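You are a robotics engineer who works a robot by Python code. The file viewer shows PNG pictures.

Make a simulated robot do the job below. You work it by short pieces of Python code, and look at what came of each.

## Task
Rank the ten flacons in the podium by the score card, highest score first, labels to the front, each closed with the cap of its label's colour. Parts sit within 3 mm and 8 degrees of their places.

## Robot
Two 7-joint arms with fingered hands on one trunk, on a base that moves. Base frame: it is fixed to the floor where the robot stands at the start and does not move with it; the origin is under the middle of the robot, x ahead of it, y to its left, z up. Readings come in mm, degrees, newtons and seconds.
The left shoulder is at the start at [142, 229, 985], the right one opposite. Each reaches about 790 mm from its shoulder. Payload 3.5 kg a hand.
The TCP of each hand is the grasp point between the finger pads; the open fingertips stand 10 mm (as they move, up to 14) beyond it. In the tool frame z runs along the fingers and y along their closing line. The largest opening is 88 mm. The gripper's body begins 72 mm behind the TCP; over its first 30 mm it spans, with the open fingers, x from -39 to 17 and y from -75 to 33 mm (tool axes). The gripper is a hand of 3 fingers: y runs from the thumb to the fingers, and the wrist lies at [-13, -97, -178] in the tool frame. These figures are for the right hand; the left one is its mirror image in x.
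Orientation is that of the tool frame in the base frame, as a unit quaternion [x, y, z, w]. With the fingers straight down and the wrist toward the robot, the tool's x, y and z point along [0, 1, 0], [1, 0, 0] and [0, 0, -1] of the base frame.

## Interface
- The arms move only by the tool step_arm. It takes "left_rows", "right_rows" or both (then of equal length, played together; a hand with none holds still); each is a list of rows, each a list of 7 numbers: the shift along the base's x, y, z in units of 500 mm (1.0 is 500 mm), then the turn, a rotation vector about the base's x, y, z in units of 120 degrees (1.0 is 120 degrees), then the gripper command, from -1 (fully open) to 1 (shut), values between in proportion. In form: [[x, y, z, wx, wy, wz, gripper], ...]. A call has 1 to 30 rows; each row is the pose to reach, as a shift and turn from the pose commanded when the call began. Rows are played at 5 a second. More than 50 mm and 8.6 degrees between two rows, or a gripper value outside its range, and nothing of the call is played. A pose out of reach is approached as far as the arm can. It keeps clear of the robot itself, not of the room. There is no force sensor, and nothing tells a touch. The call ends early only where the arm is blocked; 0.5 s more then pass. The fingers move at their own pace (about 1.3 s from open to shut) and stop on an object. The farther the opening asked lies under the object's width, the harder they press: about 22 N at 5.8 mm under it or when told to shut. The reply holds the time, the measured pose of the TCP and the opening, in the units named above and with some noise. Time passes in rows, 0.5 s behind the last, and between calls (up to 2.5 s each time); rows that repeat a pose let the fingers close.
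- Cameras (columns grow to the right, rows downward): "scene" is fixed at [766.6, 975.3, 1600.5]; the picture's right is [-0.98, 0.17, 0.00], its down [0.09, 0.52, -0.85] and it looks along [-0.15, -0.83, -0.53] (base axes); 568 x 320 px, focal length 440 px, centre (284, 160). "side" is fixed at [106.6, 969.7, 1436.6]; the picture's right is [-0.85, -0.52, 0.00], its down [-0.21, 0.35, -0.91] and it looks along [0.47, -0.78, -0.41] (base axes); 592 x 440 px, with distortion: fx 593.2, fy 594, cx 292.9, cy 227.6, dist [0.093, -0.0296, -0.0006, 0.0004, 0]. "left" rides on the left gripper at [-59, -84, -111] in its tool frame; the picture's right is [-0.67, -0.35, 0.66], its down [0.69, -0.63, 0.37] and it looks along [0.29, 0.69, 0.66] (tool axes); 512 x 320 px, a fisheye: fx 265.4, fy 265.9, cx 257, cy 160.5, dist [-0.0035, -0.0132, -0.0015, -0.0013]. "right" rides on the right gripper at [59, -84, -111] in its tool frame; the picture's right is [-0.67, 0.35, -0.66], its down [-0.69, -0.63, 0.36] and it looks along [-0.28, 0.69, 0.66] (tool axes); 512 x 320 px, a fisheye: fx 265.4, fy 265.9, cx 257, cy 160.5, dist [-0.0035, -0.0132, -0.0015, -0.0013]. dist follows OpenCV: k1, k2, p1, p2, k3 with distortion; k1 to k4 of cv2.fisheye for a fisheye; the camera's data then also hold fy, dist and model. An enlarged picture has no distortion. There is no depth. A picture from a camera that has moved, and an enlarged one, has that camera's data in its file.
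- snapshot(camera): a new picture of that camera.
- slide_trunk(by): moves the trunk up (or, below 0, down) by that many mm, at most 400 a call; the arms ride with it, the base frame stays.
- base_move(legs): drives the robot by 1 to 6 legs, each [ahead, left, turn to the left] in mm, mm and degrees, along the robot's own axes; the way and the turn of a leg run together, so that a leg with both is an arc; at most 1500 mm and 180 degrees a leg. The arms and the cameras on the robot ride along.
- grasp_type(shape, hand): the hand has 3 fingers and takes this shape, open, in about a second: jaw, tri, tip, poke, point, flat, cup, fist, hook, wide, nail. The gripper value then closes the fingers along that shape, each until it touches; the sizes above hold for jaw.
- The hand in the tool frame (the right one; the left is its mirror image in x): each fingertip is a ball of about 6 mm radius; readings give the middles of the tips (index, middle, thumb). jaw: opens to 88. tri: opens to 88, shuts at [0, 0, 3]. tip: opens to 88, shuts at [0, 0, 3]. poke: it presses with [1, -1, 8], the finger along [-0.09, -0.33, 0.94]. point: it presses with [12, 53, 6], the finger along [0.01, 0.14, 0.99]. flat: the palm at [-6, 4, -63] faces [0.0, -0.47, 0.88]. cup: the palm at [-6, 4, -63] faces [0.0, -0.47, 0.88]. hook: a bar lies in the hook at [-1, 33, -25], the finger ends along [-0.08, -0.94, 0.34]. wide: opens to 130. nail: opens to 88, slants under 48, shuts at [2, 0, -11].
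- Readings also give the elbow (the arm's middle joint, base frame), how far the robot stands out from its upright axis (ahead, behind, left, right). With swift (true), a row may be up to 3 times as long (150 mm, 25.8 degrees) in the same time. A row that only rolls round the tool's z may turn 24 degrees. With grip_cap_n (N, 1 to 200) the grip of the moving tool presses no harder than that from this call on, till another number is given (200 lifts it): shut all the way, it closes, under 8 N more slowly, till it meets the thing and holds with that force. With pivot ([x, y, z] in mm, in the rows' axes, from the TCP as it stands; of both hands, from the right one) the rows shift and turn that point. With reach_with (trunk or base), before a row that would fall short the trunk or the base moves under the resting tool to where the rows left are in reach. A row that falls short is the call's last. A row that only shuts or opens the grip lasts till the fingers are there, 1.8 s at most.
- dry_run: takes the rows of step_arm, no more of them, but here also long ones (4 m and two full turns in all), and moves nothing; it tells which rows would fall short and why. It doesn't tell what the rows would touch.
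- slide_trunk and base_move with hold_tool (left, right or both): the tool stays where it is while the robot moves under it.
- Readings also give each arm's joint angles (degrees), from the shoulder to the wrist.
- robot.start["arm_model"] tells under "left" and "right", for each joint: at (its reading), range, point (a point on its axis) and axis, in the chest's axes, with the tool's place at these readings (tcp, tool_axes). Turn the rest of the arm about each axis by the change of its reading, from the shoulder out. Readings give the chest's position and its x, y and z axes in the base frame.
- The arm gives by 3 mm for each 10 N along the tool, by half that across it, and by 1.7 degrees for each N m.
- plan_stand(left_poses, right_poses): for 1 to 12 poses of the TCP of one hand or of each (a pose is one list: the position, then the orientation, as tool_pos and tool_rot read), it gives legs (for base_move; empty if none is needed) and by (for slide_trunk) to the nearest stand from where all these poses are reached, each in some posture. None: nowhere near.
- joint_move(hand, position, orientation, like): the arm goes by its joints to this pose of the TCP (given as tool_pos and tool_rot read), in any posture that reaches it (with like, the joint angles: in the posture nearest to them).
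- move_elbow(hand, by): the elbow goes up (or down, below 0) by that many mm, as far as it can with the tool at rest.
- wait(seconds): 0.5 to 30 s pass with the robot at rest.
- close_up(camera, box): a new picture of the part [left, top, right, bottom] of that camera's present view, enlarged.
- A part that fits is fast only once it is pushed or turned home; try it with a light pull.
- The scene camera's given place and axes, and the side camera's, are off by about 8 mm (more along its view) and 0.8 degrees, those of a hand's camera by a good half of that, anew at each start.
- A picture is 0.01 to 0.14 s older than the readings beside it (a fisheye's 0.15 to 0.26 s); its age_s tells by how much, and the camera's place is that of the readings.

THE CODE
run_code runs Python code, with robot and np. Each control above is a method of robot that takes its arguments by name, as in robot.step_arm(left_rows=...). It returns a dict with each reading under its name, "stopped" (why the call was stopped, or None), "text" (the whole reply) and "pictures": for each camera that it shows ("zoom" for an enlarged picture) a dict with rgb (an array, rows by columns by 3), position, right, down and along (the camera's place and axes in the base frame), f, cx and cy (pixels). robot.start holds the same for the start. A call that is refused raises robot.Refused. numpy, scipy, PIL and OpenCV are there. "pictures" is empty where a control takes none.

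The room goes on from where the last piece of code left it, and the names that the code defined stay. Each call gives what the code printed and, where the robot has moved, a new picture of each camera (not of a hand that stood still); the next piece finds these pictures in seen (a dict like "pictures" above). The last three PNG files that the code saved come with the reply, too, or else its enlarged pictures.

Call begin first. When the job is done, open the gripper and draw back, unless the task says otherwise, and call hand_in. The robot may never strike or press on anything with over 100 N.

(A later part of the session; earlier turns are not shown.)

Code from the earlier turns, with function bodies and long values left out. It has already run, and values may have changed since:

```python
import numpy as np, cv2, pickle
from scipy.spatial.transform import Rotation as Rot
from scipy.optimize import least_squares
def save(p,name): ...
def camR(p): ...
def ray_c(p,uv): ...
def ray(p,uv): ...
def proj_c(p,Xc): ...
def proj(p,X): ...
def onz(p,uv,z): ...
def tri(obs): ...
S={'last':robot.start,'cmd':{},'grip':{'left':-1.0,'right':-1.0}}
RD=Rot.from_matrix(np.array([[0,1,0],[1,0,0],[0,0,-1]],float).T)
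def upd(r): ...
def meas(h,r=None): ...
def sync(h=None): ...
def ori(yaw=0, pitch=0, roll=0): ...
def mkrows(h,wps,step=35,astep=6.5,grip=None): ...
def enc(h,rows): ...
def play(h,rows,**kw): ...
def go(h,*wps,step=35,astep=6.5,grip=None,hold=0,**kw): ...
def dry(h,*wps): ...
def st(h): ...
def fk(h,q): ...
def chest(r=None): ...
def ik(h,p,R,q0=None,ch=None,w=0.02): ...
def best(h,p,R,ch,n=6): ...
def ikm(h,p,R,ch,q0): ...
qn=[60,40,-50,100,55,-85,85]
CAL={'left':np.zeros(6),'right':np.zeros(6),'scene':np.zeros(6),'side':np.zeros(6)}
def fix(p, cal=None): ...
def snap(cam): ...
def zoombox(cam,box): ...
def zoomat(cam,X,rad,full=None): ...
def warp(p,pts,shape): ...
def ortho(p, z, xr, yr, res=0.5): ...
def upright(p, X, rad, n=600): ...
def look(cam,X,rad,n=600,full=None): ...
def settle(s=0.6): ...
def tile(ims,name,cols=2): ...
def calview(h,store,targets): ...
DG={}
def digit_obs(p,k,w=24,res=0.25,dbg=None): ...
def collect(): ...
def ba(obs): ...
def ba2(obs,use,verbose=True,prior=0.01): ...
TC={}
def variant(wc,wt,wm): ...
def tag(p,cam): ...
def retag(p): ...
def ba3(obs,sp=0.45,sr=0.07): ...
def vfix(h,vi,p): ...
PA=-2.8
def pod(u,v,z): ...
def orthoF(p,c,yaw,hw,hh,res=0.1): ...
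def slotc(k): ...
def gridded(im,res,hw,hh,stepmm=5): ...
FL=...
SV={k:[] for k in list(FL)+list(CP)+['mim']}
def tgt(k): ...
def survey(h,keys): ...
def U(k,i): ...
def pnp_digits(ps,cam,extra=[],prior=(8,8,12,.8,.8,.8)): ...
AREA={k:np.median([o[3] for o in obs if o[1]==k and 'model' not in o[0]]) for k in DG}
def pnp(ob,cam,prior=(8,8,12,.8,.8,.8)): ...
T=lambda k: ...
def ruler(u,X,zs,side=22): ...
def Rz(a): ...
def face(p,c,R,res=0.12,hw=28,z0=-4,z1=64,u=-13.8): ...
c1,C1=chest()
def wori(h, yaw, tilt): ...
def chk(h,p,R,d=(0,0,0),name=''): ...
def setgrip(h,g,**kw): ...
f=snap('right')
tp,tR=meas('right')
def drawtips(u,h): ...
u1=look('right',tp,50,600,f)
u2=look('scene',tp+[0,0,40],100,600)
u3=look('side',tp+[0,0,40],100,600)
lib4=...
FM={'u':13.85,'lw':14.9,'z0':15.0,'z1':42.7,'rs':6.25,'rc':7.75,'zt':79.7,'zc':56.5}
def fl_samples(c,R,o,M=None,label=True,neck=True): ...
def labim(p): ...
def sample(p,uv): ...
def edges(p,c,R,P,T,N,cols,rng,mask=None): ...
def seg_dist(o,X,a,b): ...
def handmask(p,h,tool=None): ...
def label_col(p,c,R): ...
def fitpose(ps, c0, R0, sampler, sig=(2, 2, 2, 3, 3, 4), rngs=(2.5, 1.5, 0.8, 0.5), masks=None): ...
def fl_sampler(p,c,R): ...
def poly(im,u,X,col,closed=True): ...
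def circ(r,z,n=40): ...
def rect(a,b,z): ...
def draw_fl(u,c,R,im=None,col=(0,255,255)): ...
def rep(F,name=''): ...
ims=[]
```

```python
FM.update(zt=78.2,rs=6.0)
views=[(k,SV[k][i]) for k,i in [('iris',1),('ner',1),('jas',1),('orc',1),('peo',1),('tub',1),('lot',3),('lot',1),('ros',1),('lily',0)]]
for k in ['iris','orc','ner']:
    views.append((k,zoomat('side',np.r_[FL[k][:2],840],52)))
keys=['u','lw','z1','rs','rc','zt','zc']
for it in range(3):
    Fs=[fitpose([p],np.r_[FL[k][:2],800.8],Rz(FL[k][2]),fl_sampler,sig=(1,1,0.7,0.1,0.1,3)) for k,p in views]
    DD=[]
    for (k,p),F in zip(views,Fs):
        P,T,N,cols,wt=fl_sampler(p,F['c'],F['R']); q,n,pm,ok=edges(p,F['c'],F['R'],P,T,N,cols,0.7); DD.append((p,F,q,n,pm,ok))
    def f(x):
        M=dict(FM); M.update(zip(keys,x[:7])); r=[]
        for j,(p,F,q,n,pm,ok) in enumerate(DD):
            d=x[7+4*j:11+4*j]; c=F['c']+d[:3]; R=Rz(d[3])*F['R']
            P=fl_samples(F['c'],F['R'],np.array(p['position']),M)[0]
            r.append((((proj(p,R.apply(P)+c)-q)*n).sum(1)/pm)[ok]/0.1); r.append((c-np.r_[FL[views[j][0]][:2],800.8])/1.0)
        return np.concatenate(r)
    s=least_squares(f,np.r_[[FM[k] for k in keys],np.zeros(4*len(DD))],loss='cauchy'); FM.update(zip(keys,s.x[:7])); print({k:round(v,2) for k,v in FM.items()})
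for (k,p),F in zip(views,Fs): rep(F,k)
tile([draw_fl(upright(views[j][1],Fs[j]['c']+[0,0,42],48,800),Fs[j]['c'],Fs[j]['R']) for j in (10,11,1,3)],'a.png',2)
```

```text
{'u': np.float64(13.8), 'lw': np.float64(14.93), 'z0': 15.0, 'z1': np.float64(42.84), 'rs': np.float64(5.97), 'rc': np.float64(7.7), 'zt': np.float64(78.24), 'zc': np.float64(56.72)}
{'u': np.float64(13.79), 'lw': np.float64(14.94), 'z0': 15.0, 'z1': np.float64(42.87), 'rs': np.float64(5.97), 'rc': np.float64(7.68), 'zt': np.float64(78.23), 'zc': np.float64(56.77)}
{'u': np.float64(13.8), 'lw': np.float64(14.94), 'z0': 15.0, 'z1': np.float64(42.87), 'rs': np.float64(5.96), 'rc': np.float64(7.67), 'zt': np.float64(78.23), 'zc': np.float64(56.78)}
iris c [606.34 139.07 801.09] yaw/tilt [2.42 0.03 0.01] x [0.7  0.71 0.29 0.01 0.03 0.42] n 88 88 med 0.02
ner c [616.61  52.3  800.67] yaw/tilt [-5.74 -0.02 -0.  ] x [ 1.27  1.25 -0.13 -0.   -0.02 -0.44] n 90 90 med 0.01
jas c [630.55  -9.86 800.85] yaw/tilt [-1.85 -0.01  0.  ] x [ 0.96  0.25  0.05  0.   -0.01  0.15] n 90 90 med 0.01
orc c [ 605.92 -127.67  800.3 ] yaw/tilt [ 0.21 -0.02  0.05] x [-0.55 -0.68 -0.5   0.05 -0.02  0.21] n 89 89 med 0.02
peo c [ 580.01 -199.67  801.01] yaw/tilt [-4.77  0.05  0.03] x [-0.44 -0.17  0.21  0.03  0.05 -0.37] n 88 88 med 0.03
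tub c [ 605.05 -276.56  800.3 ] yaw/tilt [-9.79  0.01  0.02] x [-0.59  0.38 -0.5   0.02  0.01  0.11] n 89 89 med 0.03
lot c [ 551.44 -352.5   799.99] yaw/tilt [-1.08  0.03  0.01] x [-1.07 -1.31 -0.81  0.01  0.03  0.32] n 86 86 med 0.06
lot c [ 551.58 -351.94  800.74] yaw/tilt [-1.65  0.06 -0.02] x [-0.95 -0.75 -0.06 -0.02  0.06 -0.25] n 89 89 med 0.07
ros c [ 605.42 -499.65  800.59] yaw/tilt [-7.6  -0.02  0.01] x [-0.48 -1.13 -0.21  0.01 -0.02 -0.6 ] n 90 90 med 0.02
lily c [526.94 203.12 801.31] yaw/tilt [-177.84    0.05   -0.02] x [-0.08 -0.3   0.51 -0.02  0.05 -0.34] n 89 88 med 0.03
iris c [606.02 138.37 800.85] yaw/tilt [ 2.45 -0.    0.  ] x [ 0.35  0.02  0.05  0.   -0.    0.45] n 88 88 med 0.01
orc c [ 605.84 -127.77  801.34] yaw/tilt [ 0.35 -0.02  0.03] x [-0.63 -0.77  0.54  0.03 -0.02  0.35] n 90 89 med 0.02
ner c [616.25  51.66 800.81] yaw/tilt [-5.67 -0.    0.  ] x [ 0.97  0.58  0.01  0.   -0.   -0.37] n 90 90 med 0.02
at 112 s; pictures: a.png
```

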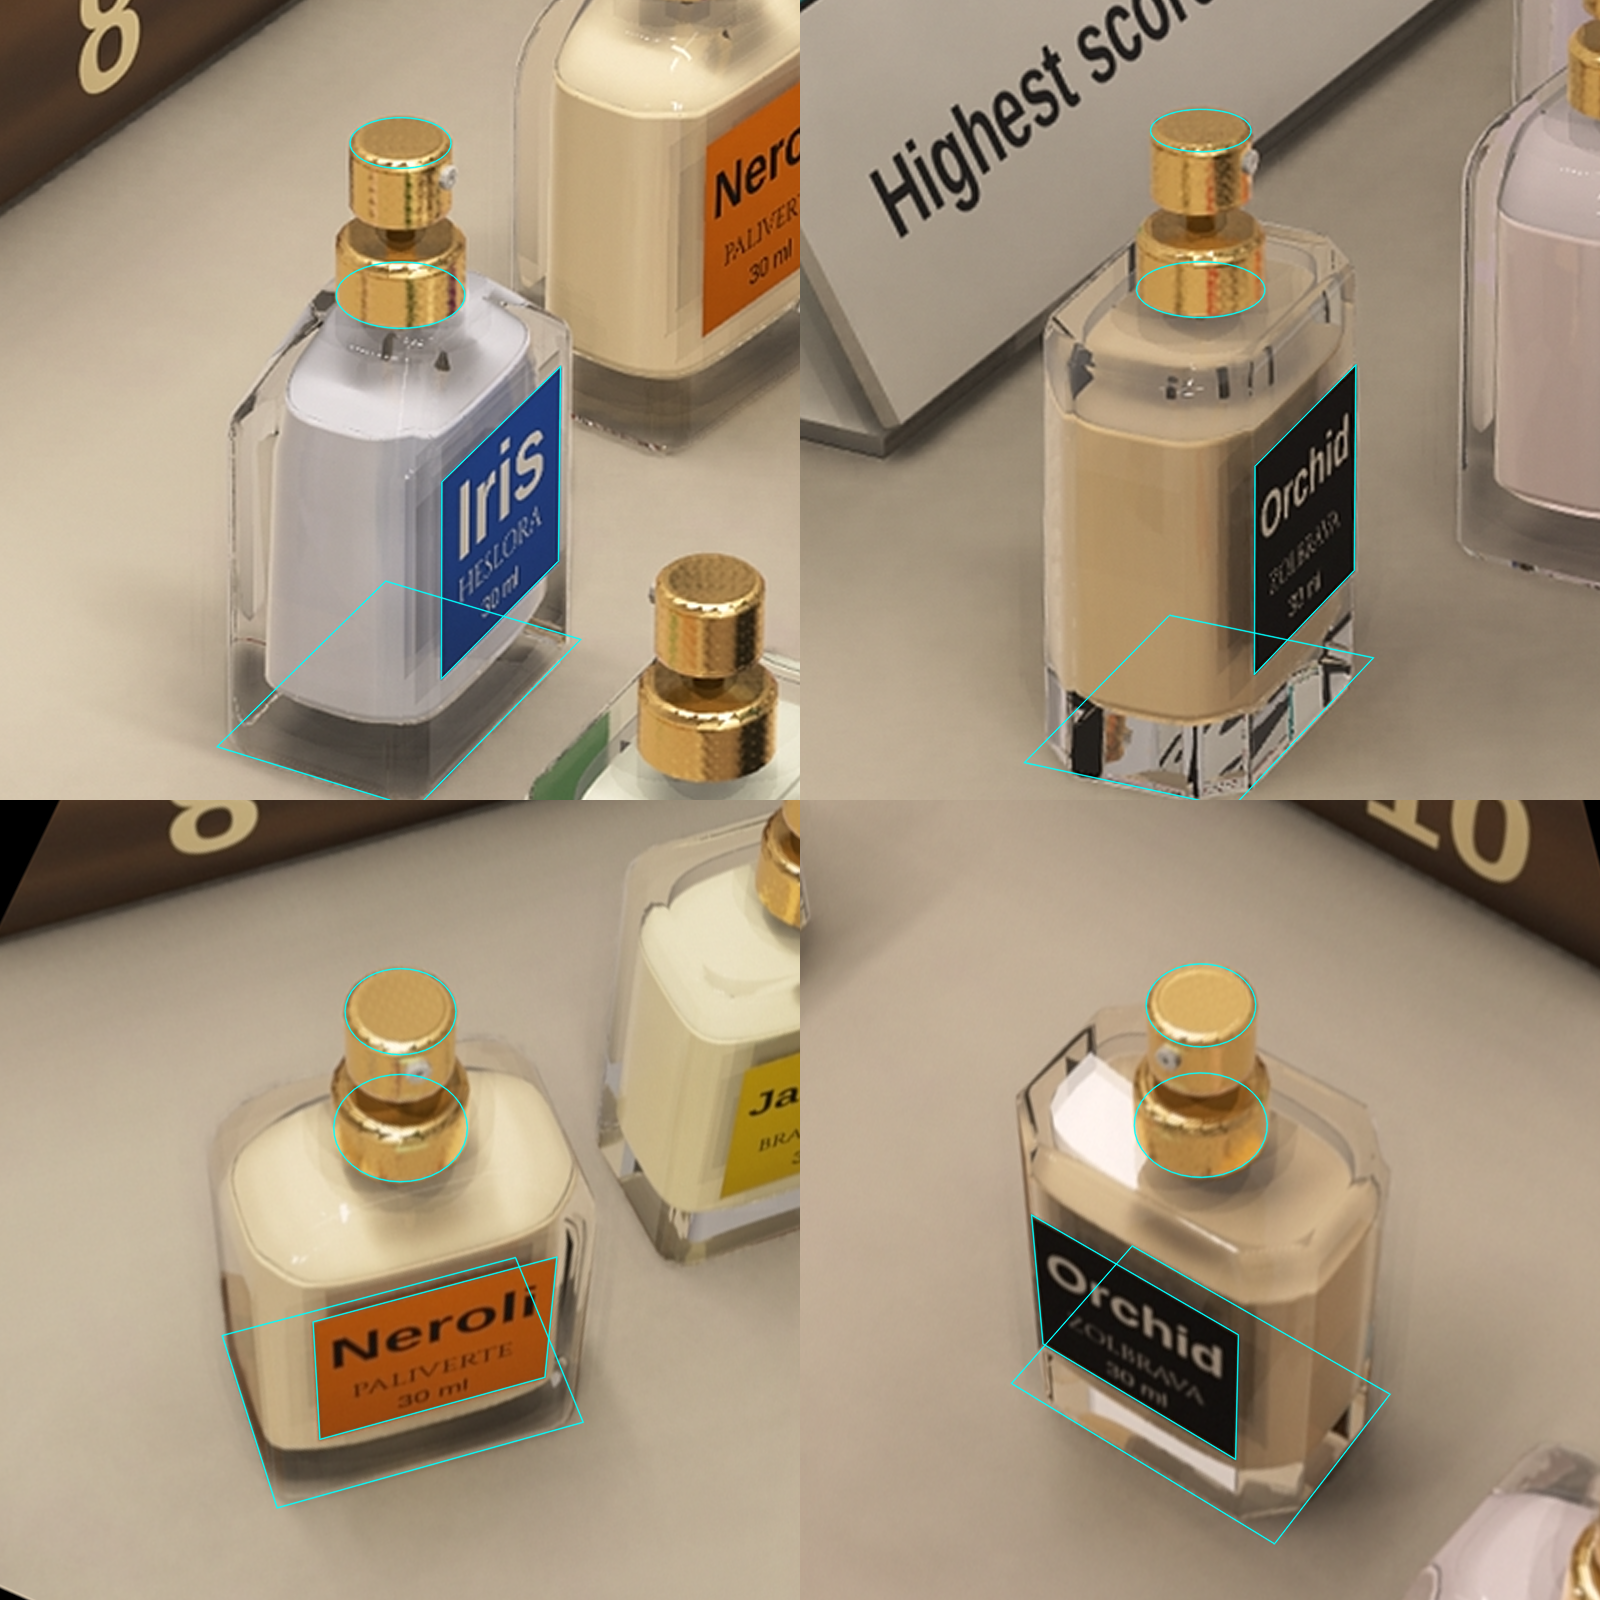

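```python
for (k,p),F in zip(views[:10],Fs[:10]):
    FL[k]=[(FL[k][0]+F['c'][0])/2,(FL[k][1]+F['c'][1])/2,F['R'].as_euler('ZYX',degrees=True)[0]]
FL['gar']=[598.4,-361.9,-6.5]
print({k:np.round(v,1) for k,v in FL.items()})
c1,C1=chest()
for q in ([0,15,0,30,0,0,0],[-20,15,0,60,0,0,0],[-30,20,0,70,0,0,0],[-10,25,0,20,0,0,0]):
    a,B,pts=fk('left',q); print(q,C1@a+c1,(C1@B).T.round(2).tolist(),(pts@C1.T+c1)[[3,5]].round(0).tolist())
for p in ([420,540,1020],[320,580,900],[280,560,760],[260,540,620]):
    q,e=ik('left',p,ori(20)); print(p,q.round(0),round(e,1),(C1@fk('left',q)[2][3]+c1).round(0))
    q,e,m=ikm('left',p,ori(20),(c1,C1),[-10,40,0,100,60,-60,30]); print('   ',q.round(0),round(e,1),m,(C1@fk('left',q)[2][3]+c1).round(0))
```

```text
{'jas': array([630.1, -10. ,  -1.8]), 'ner': array([615.9,  51.7,  -5.7]), 'iris': array([606. , 138.7,   2.4]), 'lily': array([ 526.9,  203. , -177.8]), 'orc': array([ 606.2, -127.3,    0.2]), 'peo': array([ 580.2, -199.6,   -4.8]), 'tub': array([ 605.3, -276.8,   -9.8]), 'gar': array([ 598.4, -361.9,   -6.5]), 'lot': array([ 551.8, -351.9,   -1.6]), 'ros': array([ 605.7, -499.1,   -7.6])}
[0, 15, 0, 30, 0, 0, 0] [349.58 493.61 454.65] [[0.02, 0.97, 0.26], [0.98, 0.03, -0.2], [-0.2, 0.25, -0.95]] [[195.0, 390.0, 907.0], [291.0, 457.0, 645.0]]
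[-20, 15, 0, 60, 0, 0, 0] [317.83 484.72 506.55] [[0.01, 0.97, 0.26], [1.0, 0.0, -0.03], [-0.03, 0.26, -0.97]] [[84.0, 386.0, 926.0], [226.0, 451.0, 684.0]]
[-30, 20, 0, 70, 0, 0, 0] [267.39 525.47 542.49] [[0.05, 0.94, 0.33], [1.0, -0.04, -0.04], [-0.03, 0.33, -0.94]] [[34.0, 406.0, 956.0], [176.0, 482.0, 718.0]]
[-10, 25, 0, 20, 0, 0, 0] [129.77 631.8  479.63] [[0.06, 0.91, 0.42], [0.85, 0.17, -0.49], [-0.52, 0.38, -0.76]] [[140.0, 439.0, 930.0], [140.0, 559.0, 668.0]]
[420, 540, 1020] [  96.  145. -112.  143.   75.  -52.   63.] 0.0 [  52.  555. 1281.]
    [ -31.   54.   49.  141.   92. -103.   64.] 0.0 3.4826087258617804 [  68.  561. 1075.]
[320, 580, 900] [  84.  146. -141.  133.   11.  -18.   86.] 0.1 [  41.  543. 1298.]
    [-31.  14.  55. 134.  81. -98.  18.] 0.0 9.629646669168778 [ 16. 397. 964.]
[280, 560, 760] [  6.  98. -94. 119. -36. -58. 171.] 0.1 [ 199.  614. 1215.]
    [-39.   4.  40. 118.  66. -64. -11.] 0.0 25.833340657678363 [-14. 334. 972.]
[260, 540, 620] [ -1.  71. -86.  91. -39. -57. 171.] 0.1 [ 176.  588. 1077.]
    [-41.  38.  -7.  89. -13. -10.  66.] 0.0 24.97891704485366 [  -3.  476. 1027.]
at 112 s; pictures: none, as the robot has not moved
```

```python
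sync('left'); t=dry('left',([450,560,1100],ori(10))); print(t[:150])
go('left',([450,560,1100],ori(10))); st('left')
q,e,m=ikm('left',[400,620,1000],ori(20),chest(),[-31,54,49,141,92,-103,64]); print(q,e,m)
r=upd(robot.joint_move(hand='left',position=[400,620,1000],orientation=list(ori(20).as_quat()),like=list(map(float,q)))); sync('left'); st('left')
print(dry('left',([300,590,900],ori(20)),([270,550,740],ori(20)))[:200])
```

```text
every row is in reach
left fingertips at the last pose, as now bent (base frame): [[499.0, 562.0, 1099.0], [497.0, 576.0, 1098.0], [400.0, 549.0, 1100
left pos [ 450.2  559.5 1100.6] err [ 0.2 -0.5  0.6] rot err [ 0.16  0.01 -0.02] gap 87.7 q [102. 143. -98. 132. 107. -64.  39.] elbow [  63.  561. 1278.]
[ -26.98   45.2    55.02  127.05   93.34 -103.94   42.32] 0.0034768211679671516 16.951454729037934
left pos [400.5 621.4 999.7] err [0. 0. 0.] rot err [0. 0. 0.] gap 87.7 q [-31.  47.  55. 127.  93. -99.  41.] elbow [  53.  539. 1053.]
every row is in reach
left fingertips at the last pose, as now bent (base frame): [[317.0, 561.0, 738.0], [313.0, 574.0, 737.0], [223.0, 532.0, 739.0]]
at 118 s; pictures: scene, left, side
```

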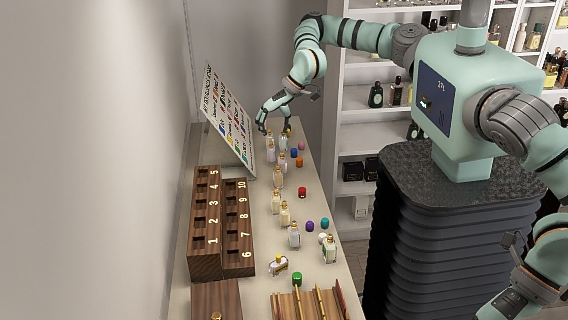

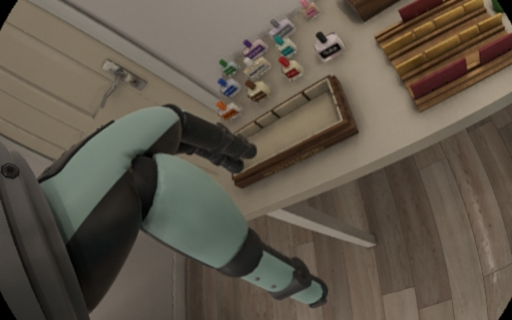

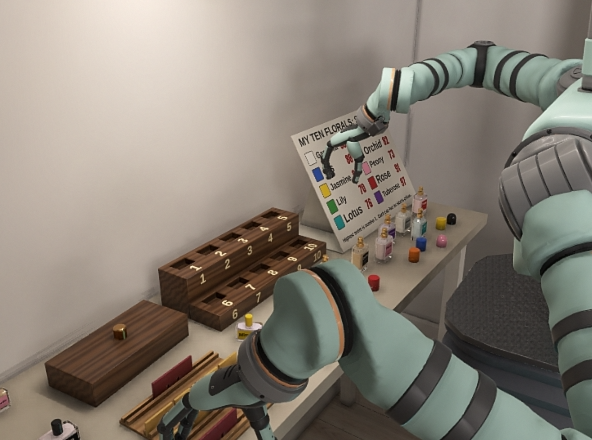

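```python
go('left',([300,590,900],ori(20)),([270,550,740],ori(20))); st('left')
lib5 = r'''
H='right'; ZTAB=800.8
def gval(gap): return 1-2*(gap+0.5)/88
def tool_of(p):
    # tool pose that goes with the (corrected) camera pose of picture p
    h=p['cam']; c=CAL[h]; Rtc=TC[h][1]*Rot.from_rotvec(np.radians(c[3:])); ptc=TC[h][0]+TC[h][1].apply(c[:3])
    Rc=Rot.from_matrix(camR(p)); tR=Rc*Rtc.inv(); return np.array(p['position'])-tR.apply(ptc),tR
def rel(tool,c,R): return tool[1].inv().apply(c-tool[0]),tool[1].inv()*R
def absol(tool,r): return tool[0]+tool[1].apply(r[0]),tool[1]*r[1]
def toolfor(c,R,r): tR=R*r[1].inv(); return c-tR.apply(r[0]),tR
def refine(ps,verbose=True):
    # pose correction of one hand view from the podium digits
    h=ps[0]['cam']; cal=CAL[h].copy(); m=handmask(ps[0],h); ob=[]
    for it in range(2):
        ob=[]
        for p in ps:
            q=fix(p,cal)
            for k in DG:
                o=digit_obs(q,k,w=21)
                if o and abs(o[1]/AREA[k]-1)<(0.15 if 'model' in p else 0.06) and np.linalg.norm(o[2]-DG[k])<(4 if it==0 else 0.9): ob.append((p,k,o[0]))
        if not ob: break
        def f(d): 
            r=[(proj(fix(p,CAL[h]+d),DG[k])[0]-uv)/p['f']*np.linalg.norm(DG[k]-p['pos0'])/(0.3 if 'model' in p else 0.1) for p,k,uv in ob]
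            r=np.concatenate(r); return np.r_[np.sign(r)*np.sqrt(4*np.log1p(r**2/4)),d/[.6,.6,.6,.08,.08,.08]]
        s=least_squares(f,cal-CAL[h]); cal=CAL[h]+s.x
    if verbose: print('  digits',[(k if 'model' not in p else -k) for p,k,_ in ob],'corr',cal-CAL[h])
    return [fix(p,cal) for p in ps]
def digit_zooms(f,maxn=3):
    m=handmask(f,f['cam']); cand=[]
    for k in DG:
        uv=proj(f,DG[k])[0]; d=np.linalg.norm(DG[k]-f['position'])
        if 25<uv[0]<487 and 20<uv[1]<300 and not m(DG[k]) and not(uv[0]>350 and uv[1]>110): cand.append((d,k))
    out=[]; done=set()
    for d,k in sorted(cand):
        if k in done or len(out)>=maxn: continue
        z=zoomat(f['cam'],DG[k],75,f); out.append(z)
        for _,j in cand:
            uv=proj(z,DG[j])[0]
            if 60<uv[0]<452 and 60<uv[1]<452: done.add(j)
        done.add(k)
    return out
def see_fl(c,R,sig,digits=False,masked=True,s=0.6,rngs=(2.5,1.5,0.8,0.5)):
    settle(s); f=snap(H); z=zoomat(H,c+R.apply([0,0,42]),46,f)
    if digits:
        ps=refine([f,z]+digit_zooms(f)); f,z=ps[0],ps[1]
    tool=tool_of(z); F=fitpose([z],c,R,fl_sampler,sig=sig,rngs=rngs,masks=[handmask(z,H,tool)] if masked else None)
    F['tool']=tool; F['rel']=rel(tool,F['c'],F['R']); F['z']=z; F['f']=f
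    u=upright(z,F['c']+F['R'].apply([0,0,38]),50,640); F['u']=u; F['im']=draw_fl(u,F['c'],F['R']); return F
def cmdpose(): return S['cmd'][H]
def shift_to(now,want,**kw):
    # move the command by the difference between the wanted and the seen tool pose
    p,R=cmdpose(); return go(H,(p+want[0]-now[0],want[1]*now[1].inv()*R),**kw)
'''
open('lib5.py','w').write(lib5); exec(lib5)
k='iris'; c=np.r_[FL[k][:2],ZTAB]; R=Rz(FL[k][2]); tR=ori(FL[k][2])
go(H,([620,60,980],tR),(c+[0,0,105]+tR.apply([1,0,0]),tR),grip=gval(48))
F=see_fl(c,R,(2,2,0.7,0.1,0.1,3),digits=True); rep(F,k); print(F['rel'][0],F['tool'][0]); st(H); save(F['im'],'a.png')
```

```text
left pos [271.7 550.6 741.3] err [1.7 0.6 1.3] rot err [0.07 0.09 0.04] gap 87.7 q [-46.  11.  30. 116.  62. -50.  -9.] elbow [ -43.  357. 1002.]
  digits [-1, -6, 6, 1] corr [-0.02 -0.21 -0.28  0.04  0.01 -0.03]
iris c [606.14 138.8  801.  ] yaw/tilt [2.25 0.   0.  ] x [ 0.14  0.09  0.2   0.    0.   -0.17] n 90 90 med 0.03
[ -0.45   0.17 104.46] [606.18 139.22 905.47]
right pos [606.  139.  905.1] err [ 0.04 -0.7  -0.7 ] rot err [-0.    0.16  0.09] gap 47.1 q [  79.   19.  -82.   97.   69. -102.  128.] elbow [ 505. -160. 1134.]
at 124 s; pictures: scene, right, left, side, a.png
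```

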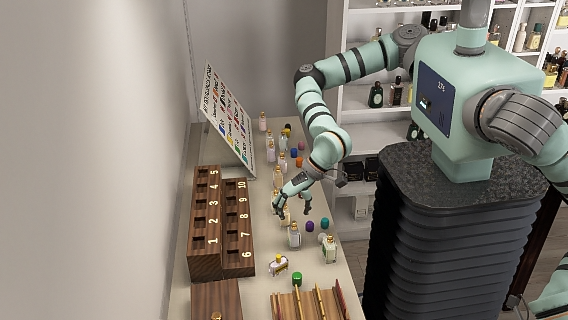

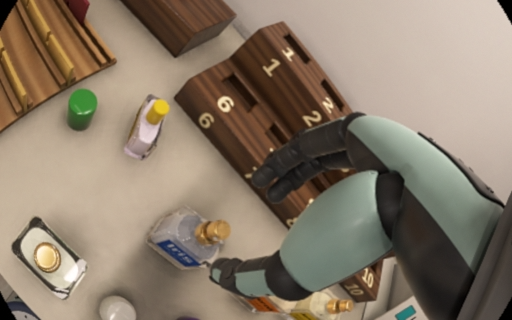

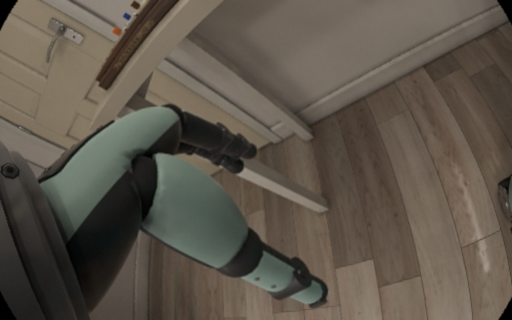

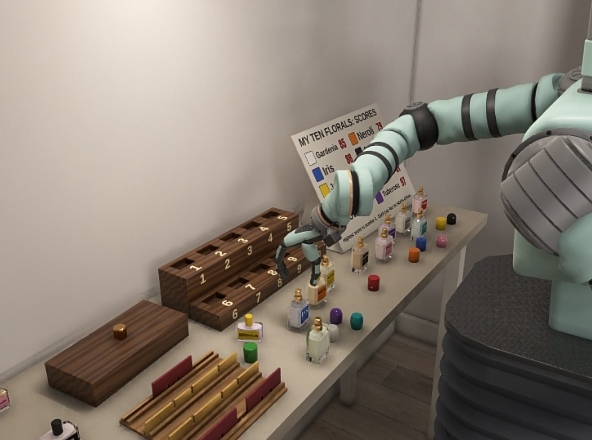

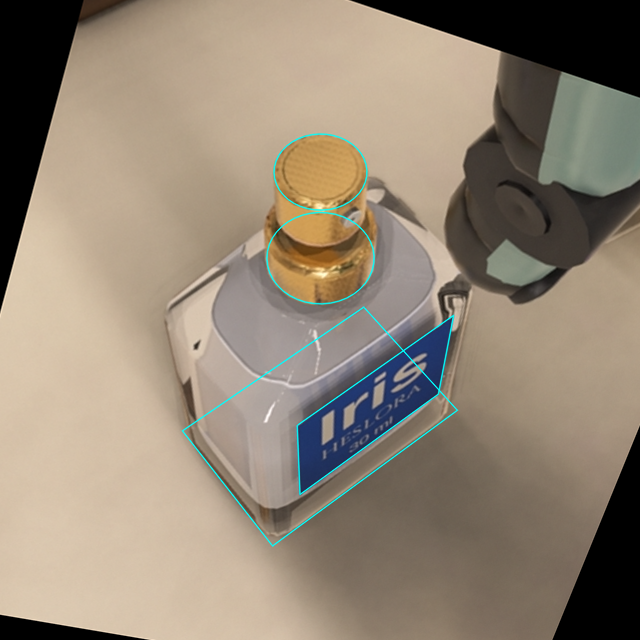

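```python
c,R=F['c'],F['R']; p,tR=cmdpose()
go(H,(p+[0,0,-66],tR),step=14)
F=see_fl(c,R,(2,2,0.7,0.3,0.3,3)); rep(F,k); print(F['rel'][0],F['tool'][0]); st(H); a=F['im']
if np.abs(F['rel'][0][:2]-[-1,0]).max()<2.5:
    setgrip(H,gval(34)); r=setgrip(H,1.0,grip_cap_n=15); print(r['right_finger_gap'],r['right_fingertips'])
    F=see_fl(c,R,(2,2,1,2,2,3)); rep(F,k); print(F['rel'][0],F['tool'][0]); st(H); print(S['last']['right_fingertips'])
tile([a,F['im'],look('scene',c+[0,0,50],70,640)],'a.png',3)
```

```text
iris c [605.29 138.25 800.99] yaw/tilt [ 2.18  0.1  -0.06] x [-0.87 -0.52 -0.01 -0.06  0.1  -0.06] n 56 56 med 0.02
[-0.31 -0.51 37.13] [605.9  138.59 838.12]
right pos [605.3 138.8 838.8] err [-0.66 -0.9  -1.  ] rot err [-0.    0.16  0.09] gap 47.1 q [ 74.  16. -87.  90.  59. -94. 126.] elbow [ 493. -155. 1098.]
23.4 [[4.2, 16.3, 2.1], [-8.7, 17.1, 3.4], [-0.1, -16.6, 2.1]]
iris c [604.31 138.91 801.15] yaw/tilt [0.83 0.56 0.58] x [-1.82  0.19  0.15  0.58  0.55 -1.42] n 42 41 med 0.05
[ 0.4  -1.54 36.89] [605.98 138.59 838.04]
right pos [605.4 138.8 838.7] err [-0.56 -0.9  -1.1 ] rot err [-0.    0.16  0.09] gap 22.3 q [ 74.  16. -87.  90.  59. -94. 126.] elbow [ 493. -155. 1098.]
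[[4.2, 16.3, 2.1], [-8.7, 17.1, 3.4], [0.2, -18.4, 2.6]]
at 130 s; pictures: scene, right, side, a.png
```

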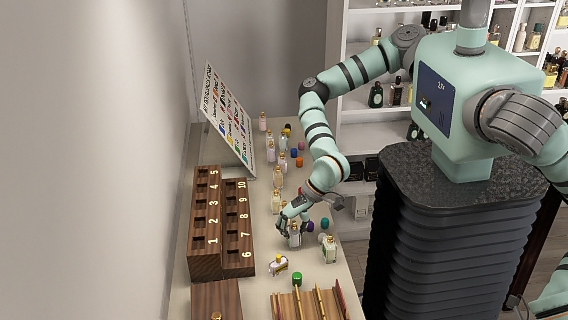

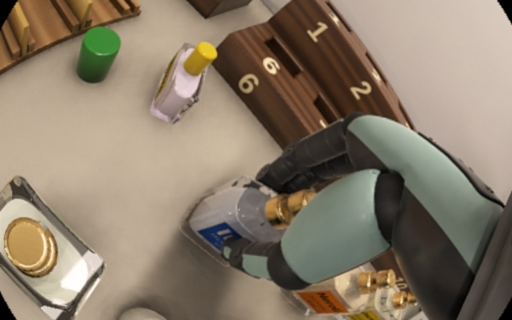

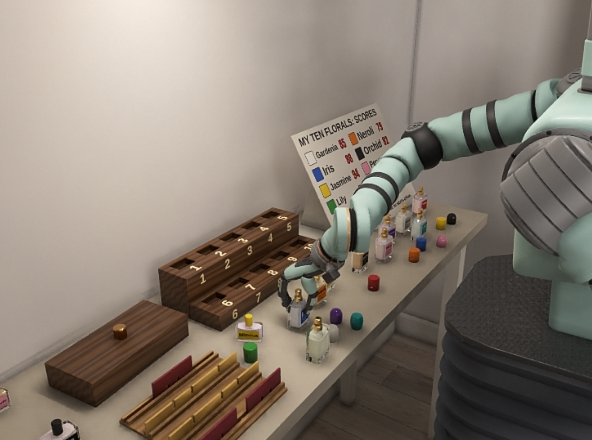

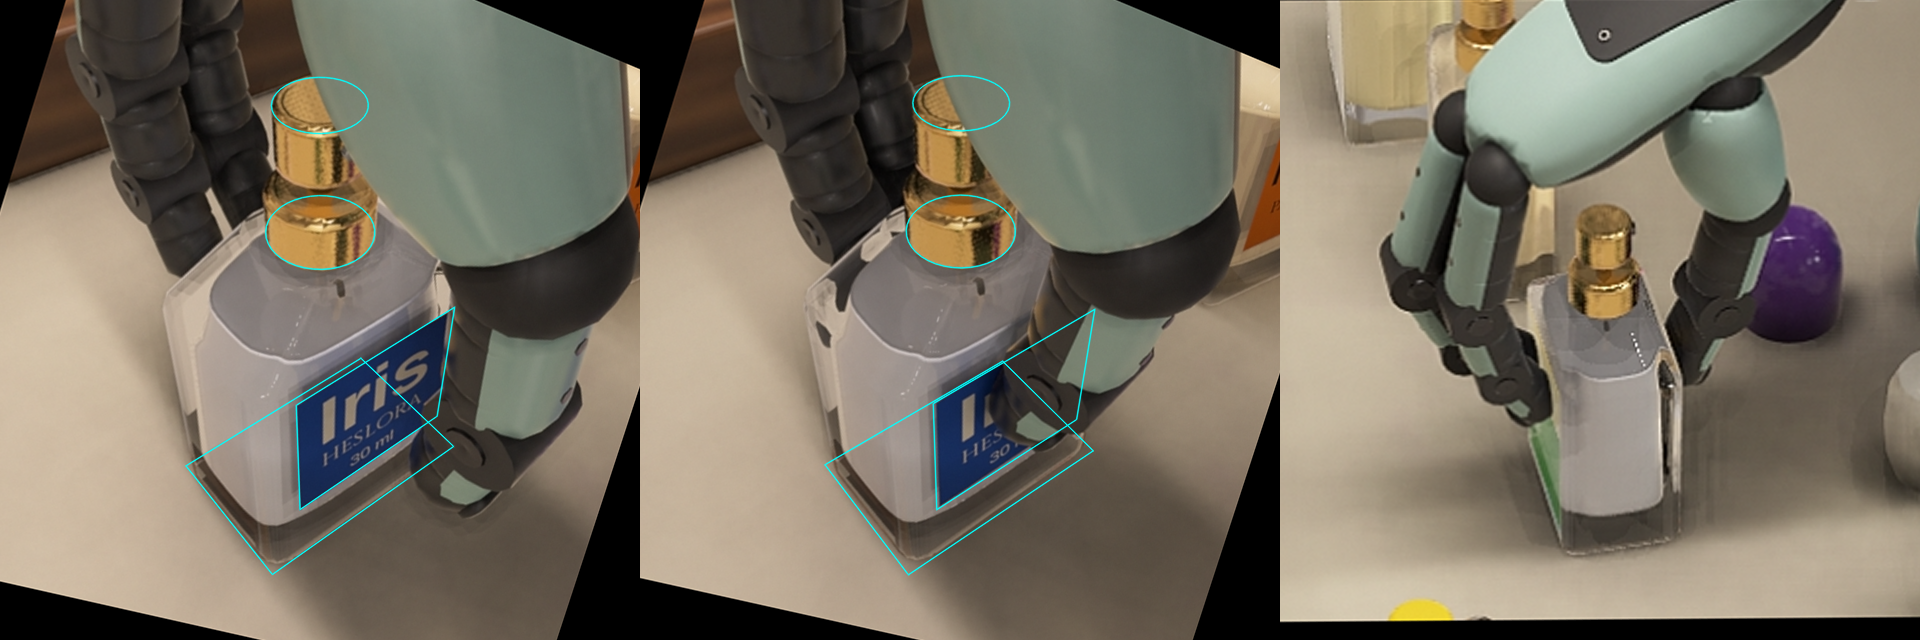

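```python
REL=F['rel']
def slotpose(k,h): return slotc(k)+[0,0,h],Rz(PA)
p,tR=cmdpose(); go(H,(p+[0,0,20],tR,7),(p+[0,0,130],tR,25))
tp,tR2=toolfor(*slotpose(4,12),REL); print(tp,np.degrees((tR2*ori(PA).inv()).as_rotvec()))
tR2=ori(PA)
go(H,(tp+[0,0,30],tR2,25),(tp,tR2,10)); st(H)
settle(); c,R=absol(meas(H),REL)
F=see_fl(c,R,(1,1,1,1.5,1.5,2),digits=True); rep(F,'hand'); print(F['rel'][0],F['tool'][0],'slot',slotc(4))
zs=zoomat('side',c+[0,0,35],60); zc=zoomat('scene',c+[0,0,35],60)
F2=fitpose([F['z'],zs,zc],F['c'],F['R'],fl_sampler,sig=(1,1,1,1.5,1.5,2),masks=[handmask(z,H,F['tool']) for z in (F['z'],zs,zc)]); rep(F2,'all')
def pocket(im,u,k):
    poly(im,u,Rz(PA).apply(rect(16.1,23.7,0))+slotc(k),(0,255,0)); return im
tile([pocket(draw_fl(u,F['c'],F['R']),u,4) for u in [upright(z,c+[0,0,32],55,900) for z in (F['z'],zs,zc)]]+[upright(F['z'],c+[0,0,32],55,900)],'a.png',2)
```

```text
[836.64 -37.35 939.78] [-0.62 -0.35  1.65]
right pos [837.4 -39.9 937.4] err [ 0.76 -2.55 -2.38] rot err [-0.08 -0.08  0.21] gap 21.1 q [ 78.  29. -68.  55.  70. -69.  72.] elbow [ 503. -215. 1151.]
  digits [-3, -4, 2, 3, 8, 4, 9, 5, 10] corr [-0.65 -1.24 -0.64 -0.08  0.05 -0.01]
hand c [835.03 -39.25 900.59] yaw/tilt [-3.03  2.    0.23] x [-1.06  0.11 -0.13 -0.4   1.77  1.2 ] n 48 48 med 0.04
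[-1.01 -1.89 38.34] [836.92 -38.29 938.92] slot [835.34 -37.31 890.88]
all c [834.71 -38.39 902.15] yaw/tilt [-1.85  1.3   0.05] x [-0.42  0.85  1.55 -0.21 -0.69  1.18] n 146 140 med 0.05
at 136 s; pictures: scene, right, side, a.png
```

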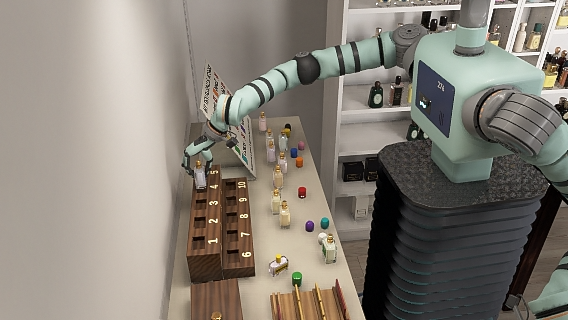

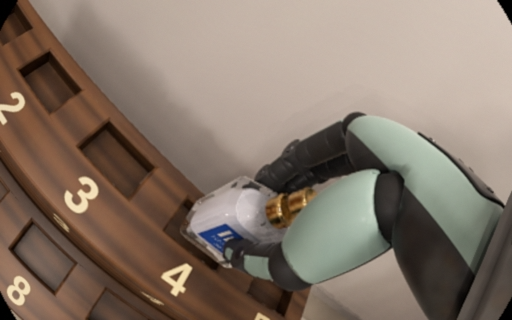

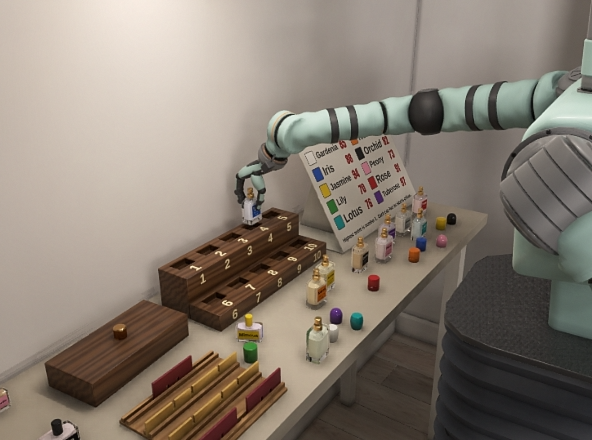

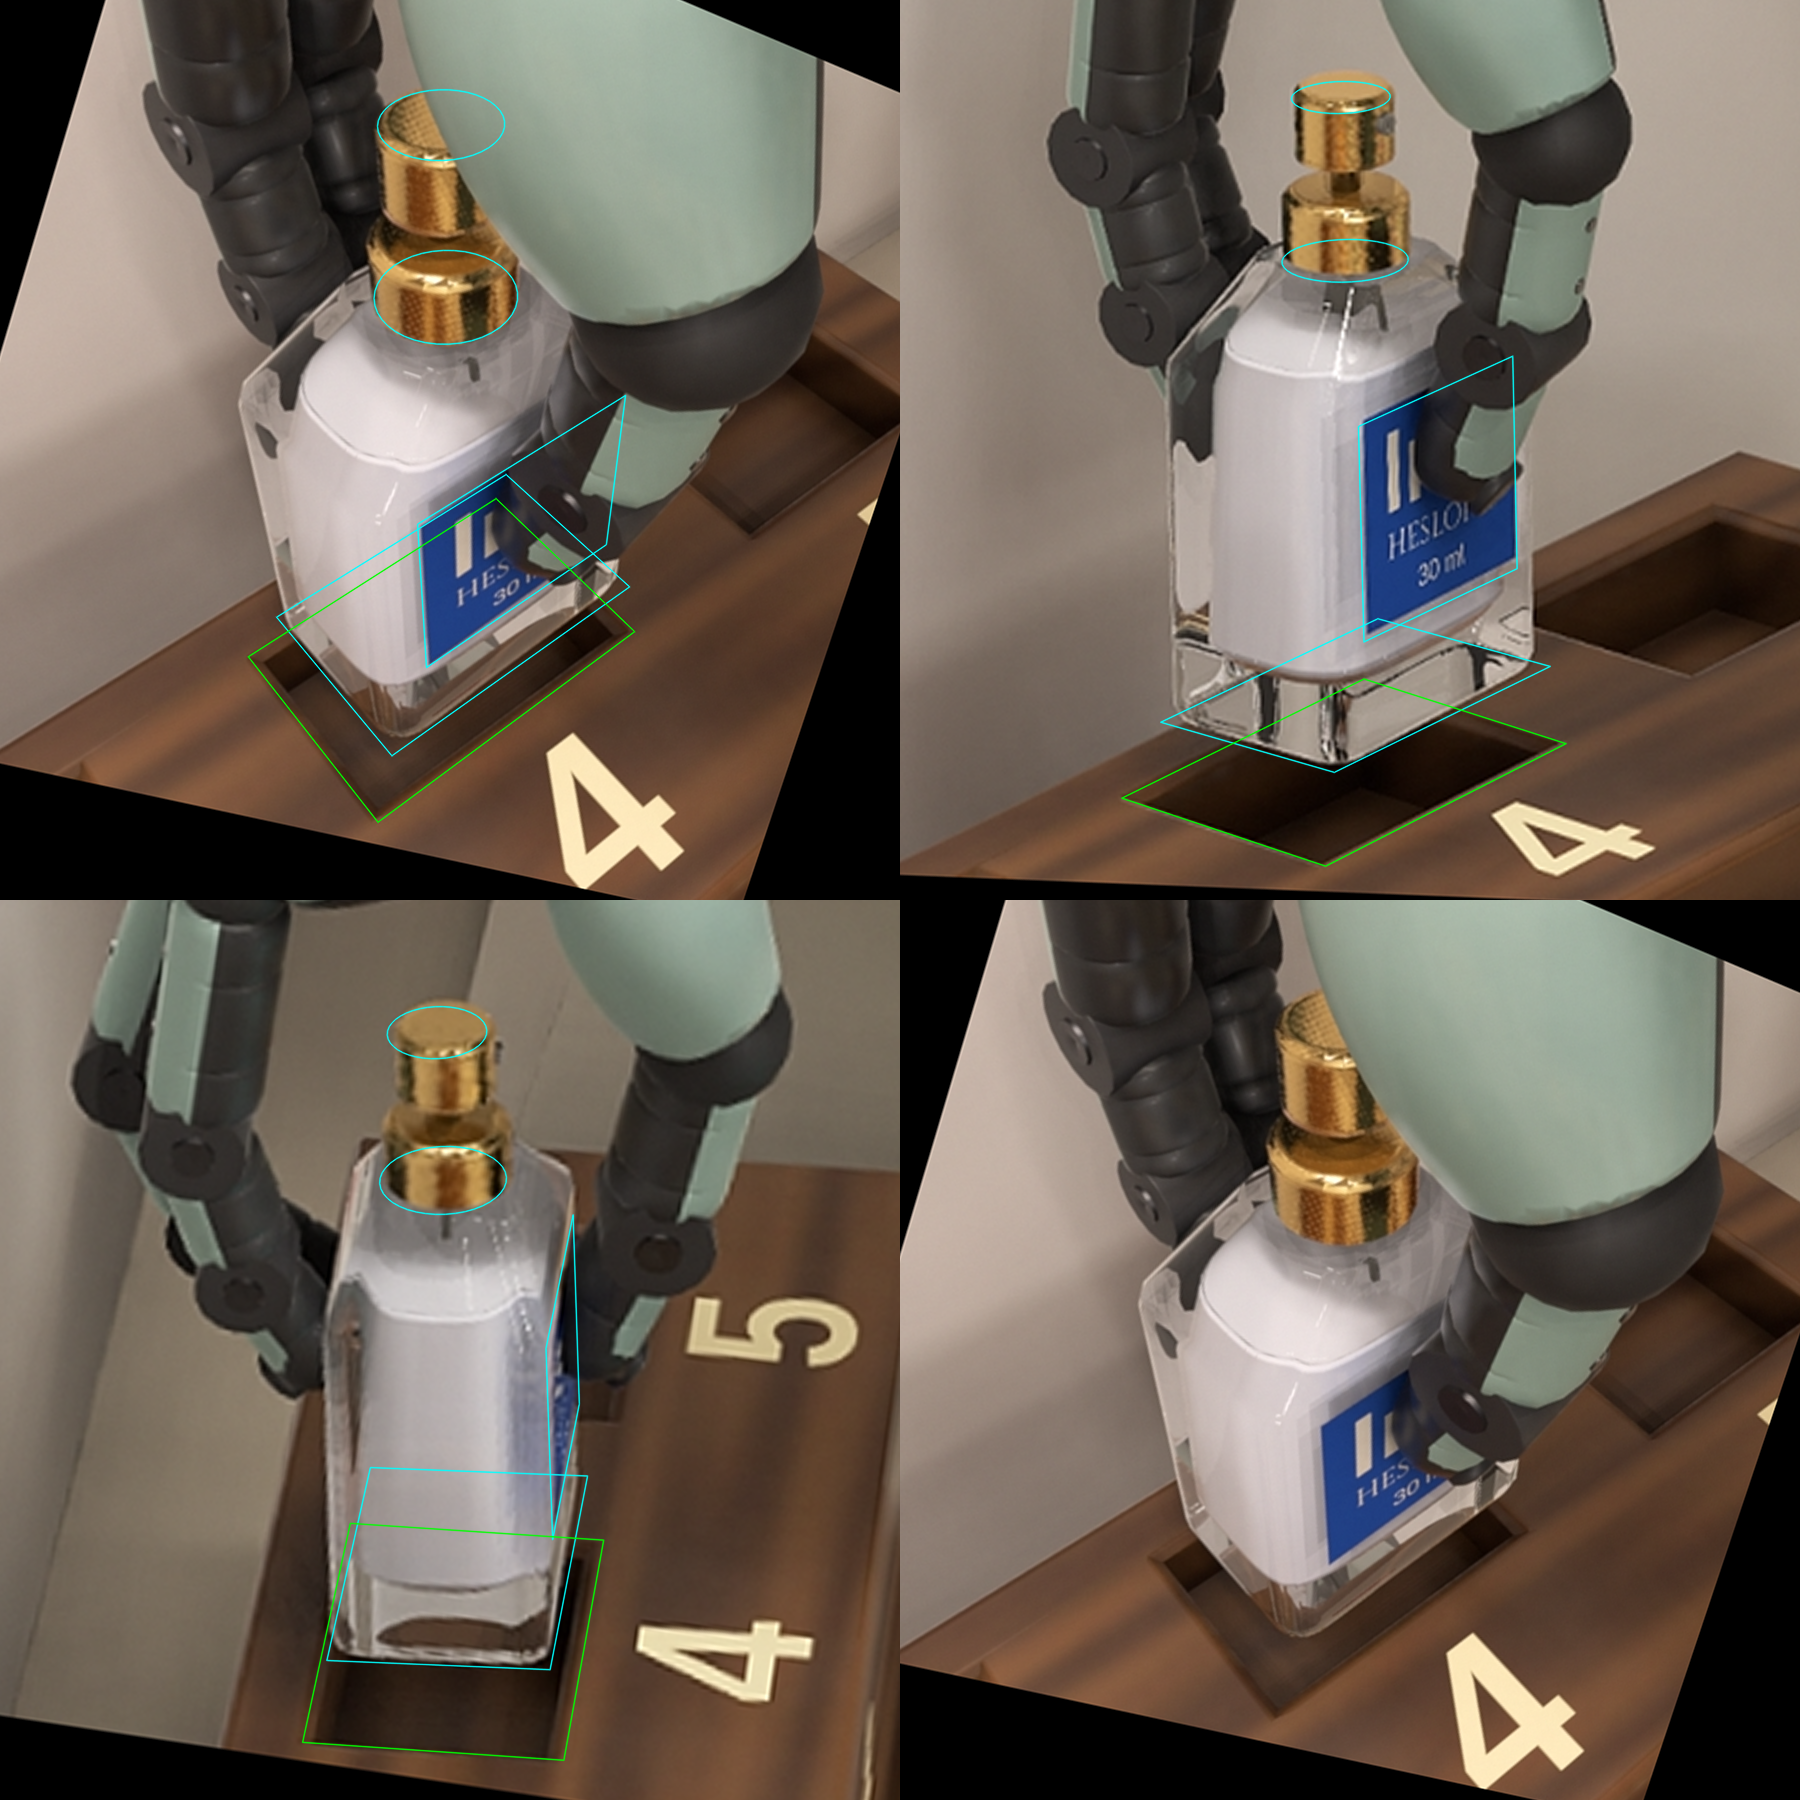

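```python
lib6 = r'''
def see3(c,R,sampler,zc,rad,sig,masked=True,digits=True,cams=('side','scene'),s=0.6,rngs=(2.5,1.5,0.8,0.5),follow=None):
    settle(s)
    if follow is not None: c,R=absol(meas(H),follow)
    f=snap(H); X=c+R.apply([0,0,zc]); z=zoomat(H,X,rad,f)
    if digits:
        ps=refine([f,z]+digit_zooms(f,2),verbose=False); f,z=ps[0],ps[1]
    tool=tool_of(z)
    if follow is not None: c,R=absol(tool,follow)
    zs=[z]+[zoomat(cam,X,rad*1.15,FIX[cam]) for cam in cams]
    F=fitpose(zs,c,R,sampler,sig=sig,rngs=rngs,masks=[handmask(q,H,tool) for q in zs] if masked else None)
    F['tool']=tool; F['rel']=rel(tool,F['c'],F['R']); F['zs']=zs; F['f']=f; F['per']=[len(d[1]) for d in F['D']]; return F
FIX={cam:snap(cam) for cam in('side','scene')}
def pocket(im,u,k):
    poly(im,u,Rz(PA).apply(rect(16.1,23.7,0))+slotc(k),(0,255,0)); return im
def show_fl(F,k=None,n=640):
    out=[]
    for z in F['zs']:
        u=upright(z,F['c']+[0,0,36],52,n); im=draw_fl(u,F['c'],F['R'])
        out.append(pocket(im,u,k) if k else im)
    return out
def off(F,k):
    d=Rz(PA).inv().apply(F['c']-slotc(k)); a=np.degrees((Rz(PA).inv()*F['R']).as_rotvec())
    print('  slot',k,'offset u,v,h',d,'turn',a,'n',F['per'],F['inl'],'med',round(F['med'],2),'rel',F['rel'][0],'gap',S['last'][H+'_finger_gap']); return d,a
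def held(r): return see3(None,None,fl_sampler,40,46,(1.5,1.5,1.5,2,2,2),follow=r)
def move_obj(F,c,R,**kw):
    return shift_to(F['tool'],toolfor(c,R,F['rel']),**kw)
'''
open('lib6.py','w').write(lib6); exec(lib6)
F2['tool']=F['tool']; F2['rel']=rel(F['tool'],F2['c'],F2['R']); F=F2
move_obj(F,*slotpose(4,6),step=4); F=held(F['rel']); off(F,4); st(H)
move_obj(F,*slotpose(4,3),step=4); F=held(F['rel']); off(F,4); st(H)
tile(show_fl(F,4),'a.png',3)
```

```text
slot 4 offset u,v,h [1.6  0.86 6.52] turn [-0.5  -0.94 -1.28] n [21, 70, 33] 124 med 0.04 rel [-0.2  -1.52 36.68] gap 21.3
right pos [837.6 -35.7 934. ] err [ 1.16  0.54 -0.55] rot err [-0.41  0.02 -0.07] gap 21.3 q [ 79.  29. -71.  56.  68. -68.  76.] elbow [ 508. -210. 1153.]
  slot 4 offset u,v,h [-0.52  0.38  3.04] turn [ 0.25  0.14 -0.33] n [21, 70, 32] 123 med 0.04 rel [-0.2  -1.35 36.93] gap 21.3
right pos [835.5 -37.7 929.9] err [ 0.11 -0.36 -1.13] rot err [-0.22 -0.03 -0.12] gap 21.3 q [ 79.  29. -71.  56.  70. -67.  74.] elbow [ 507. -215. 1150.]
at 139 s; pictures: scene, right, side, a.png
```

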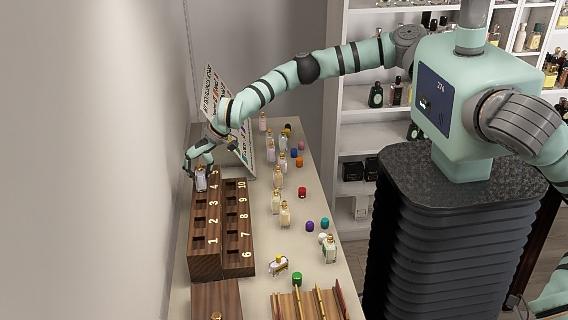

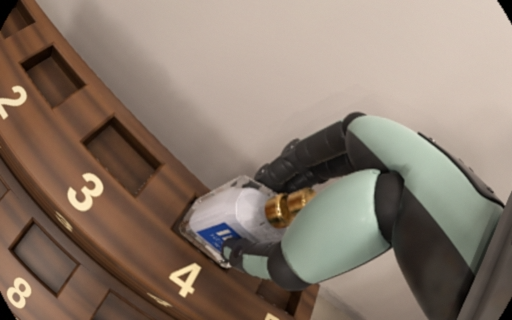

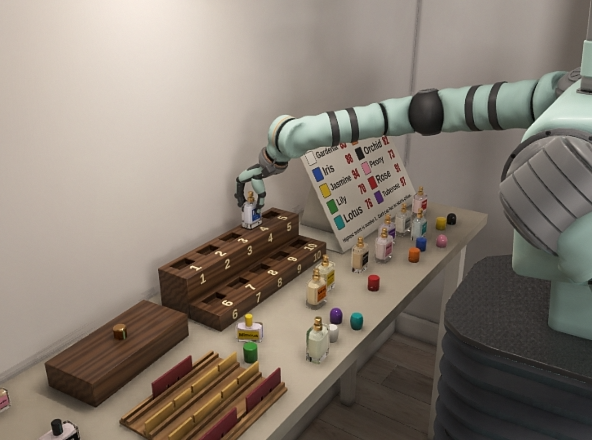

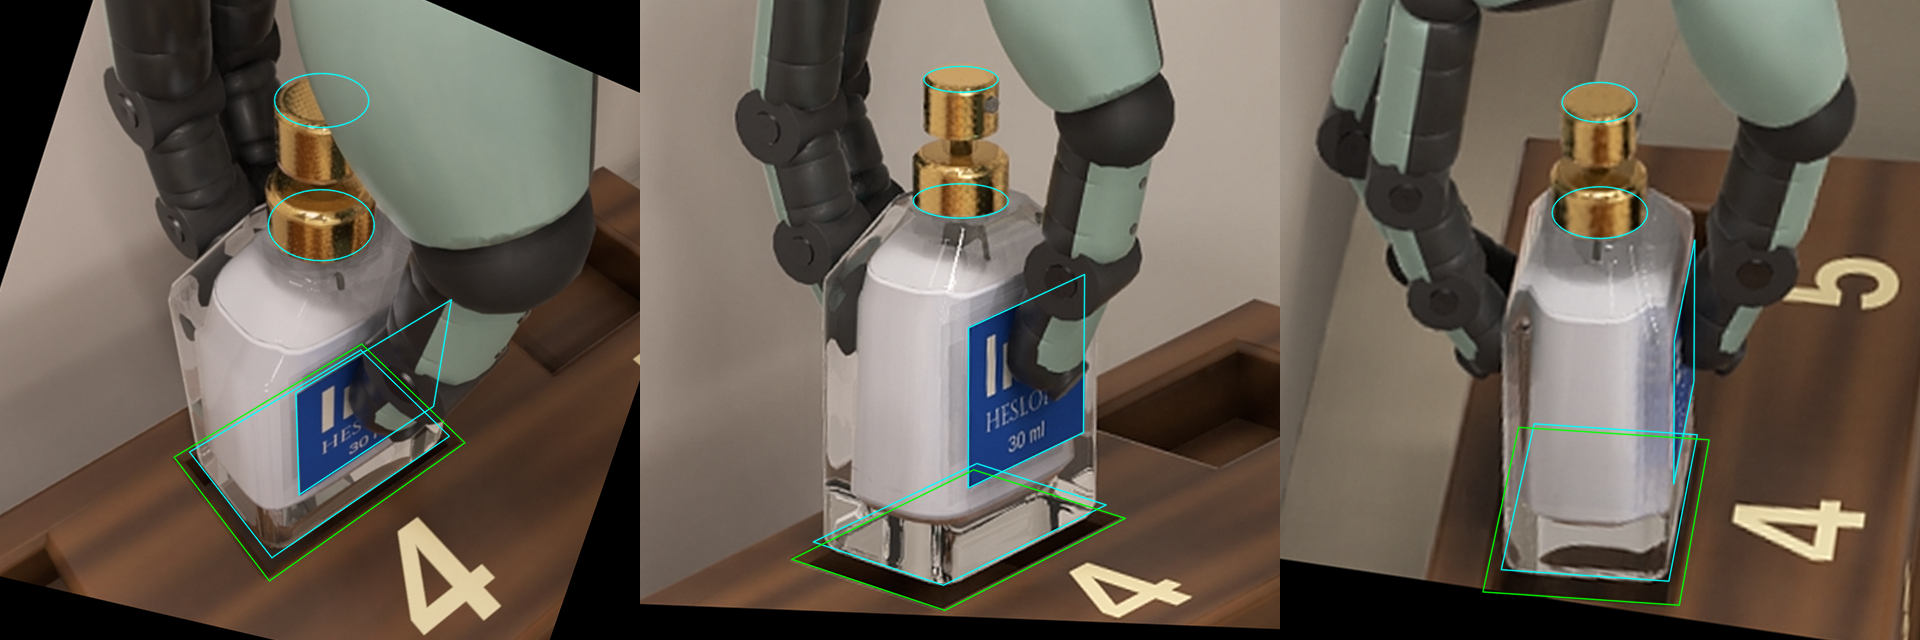

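```python
p,tR=cmdpose(); go(H,(p+[0.2,-0.1,-8],tR),step=3); F=held(F['rel']); d,a=off(F,4); st(H); a1=show_fl(F,4)
if d[2]<-3:
    p,tR=cmdpose(); go(H,(p+[0,0,-14.8-d[2]],tR),step=3); F=held(F['rel']); d,a=off(F,4); st(H)
tile(a1+show_fl(F,4),'a.png',3)
```

```text
slot 4 offset u,v,h [-0.35 -0.63 -4.56] turn [ 0.2   0.13 -0.36] n [21, 70, 33] 123 med 0.04 rel [-0.18 -1.41 36.94] gap 21.3
right pos [834.5 -38.  922.8] err [-1.09 -0.56 -0.23] rot err [-0.22 -0.03 -0.12] gap 21.3 q [ 78.  29. -71.  55.  69. -66.  73.] elbow [ 504. -212. 1149.]
  slot 4 offset u,v,h [ -0.22  -1.14 -13.06] turn [-0.13 -0.14 -0.26] n [23, 69, 32] 120 med 0.04 rel [-0.26 -1.23 36.35] gap 21.3
right pos [835.1 -39.6 914.3] err [-0.49 -2.16  1.51] rot err [-0.22 -0.2  -0.12] gap 21.3 q [ 78.  28. -71.  54.  68. -65.  73.] elbow [ 503. -207. 1144.]
at 143 s; pictures: scene, right, side, a.png
```

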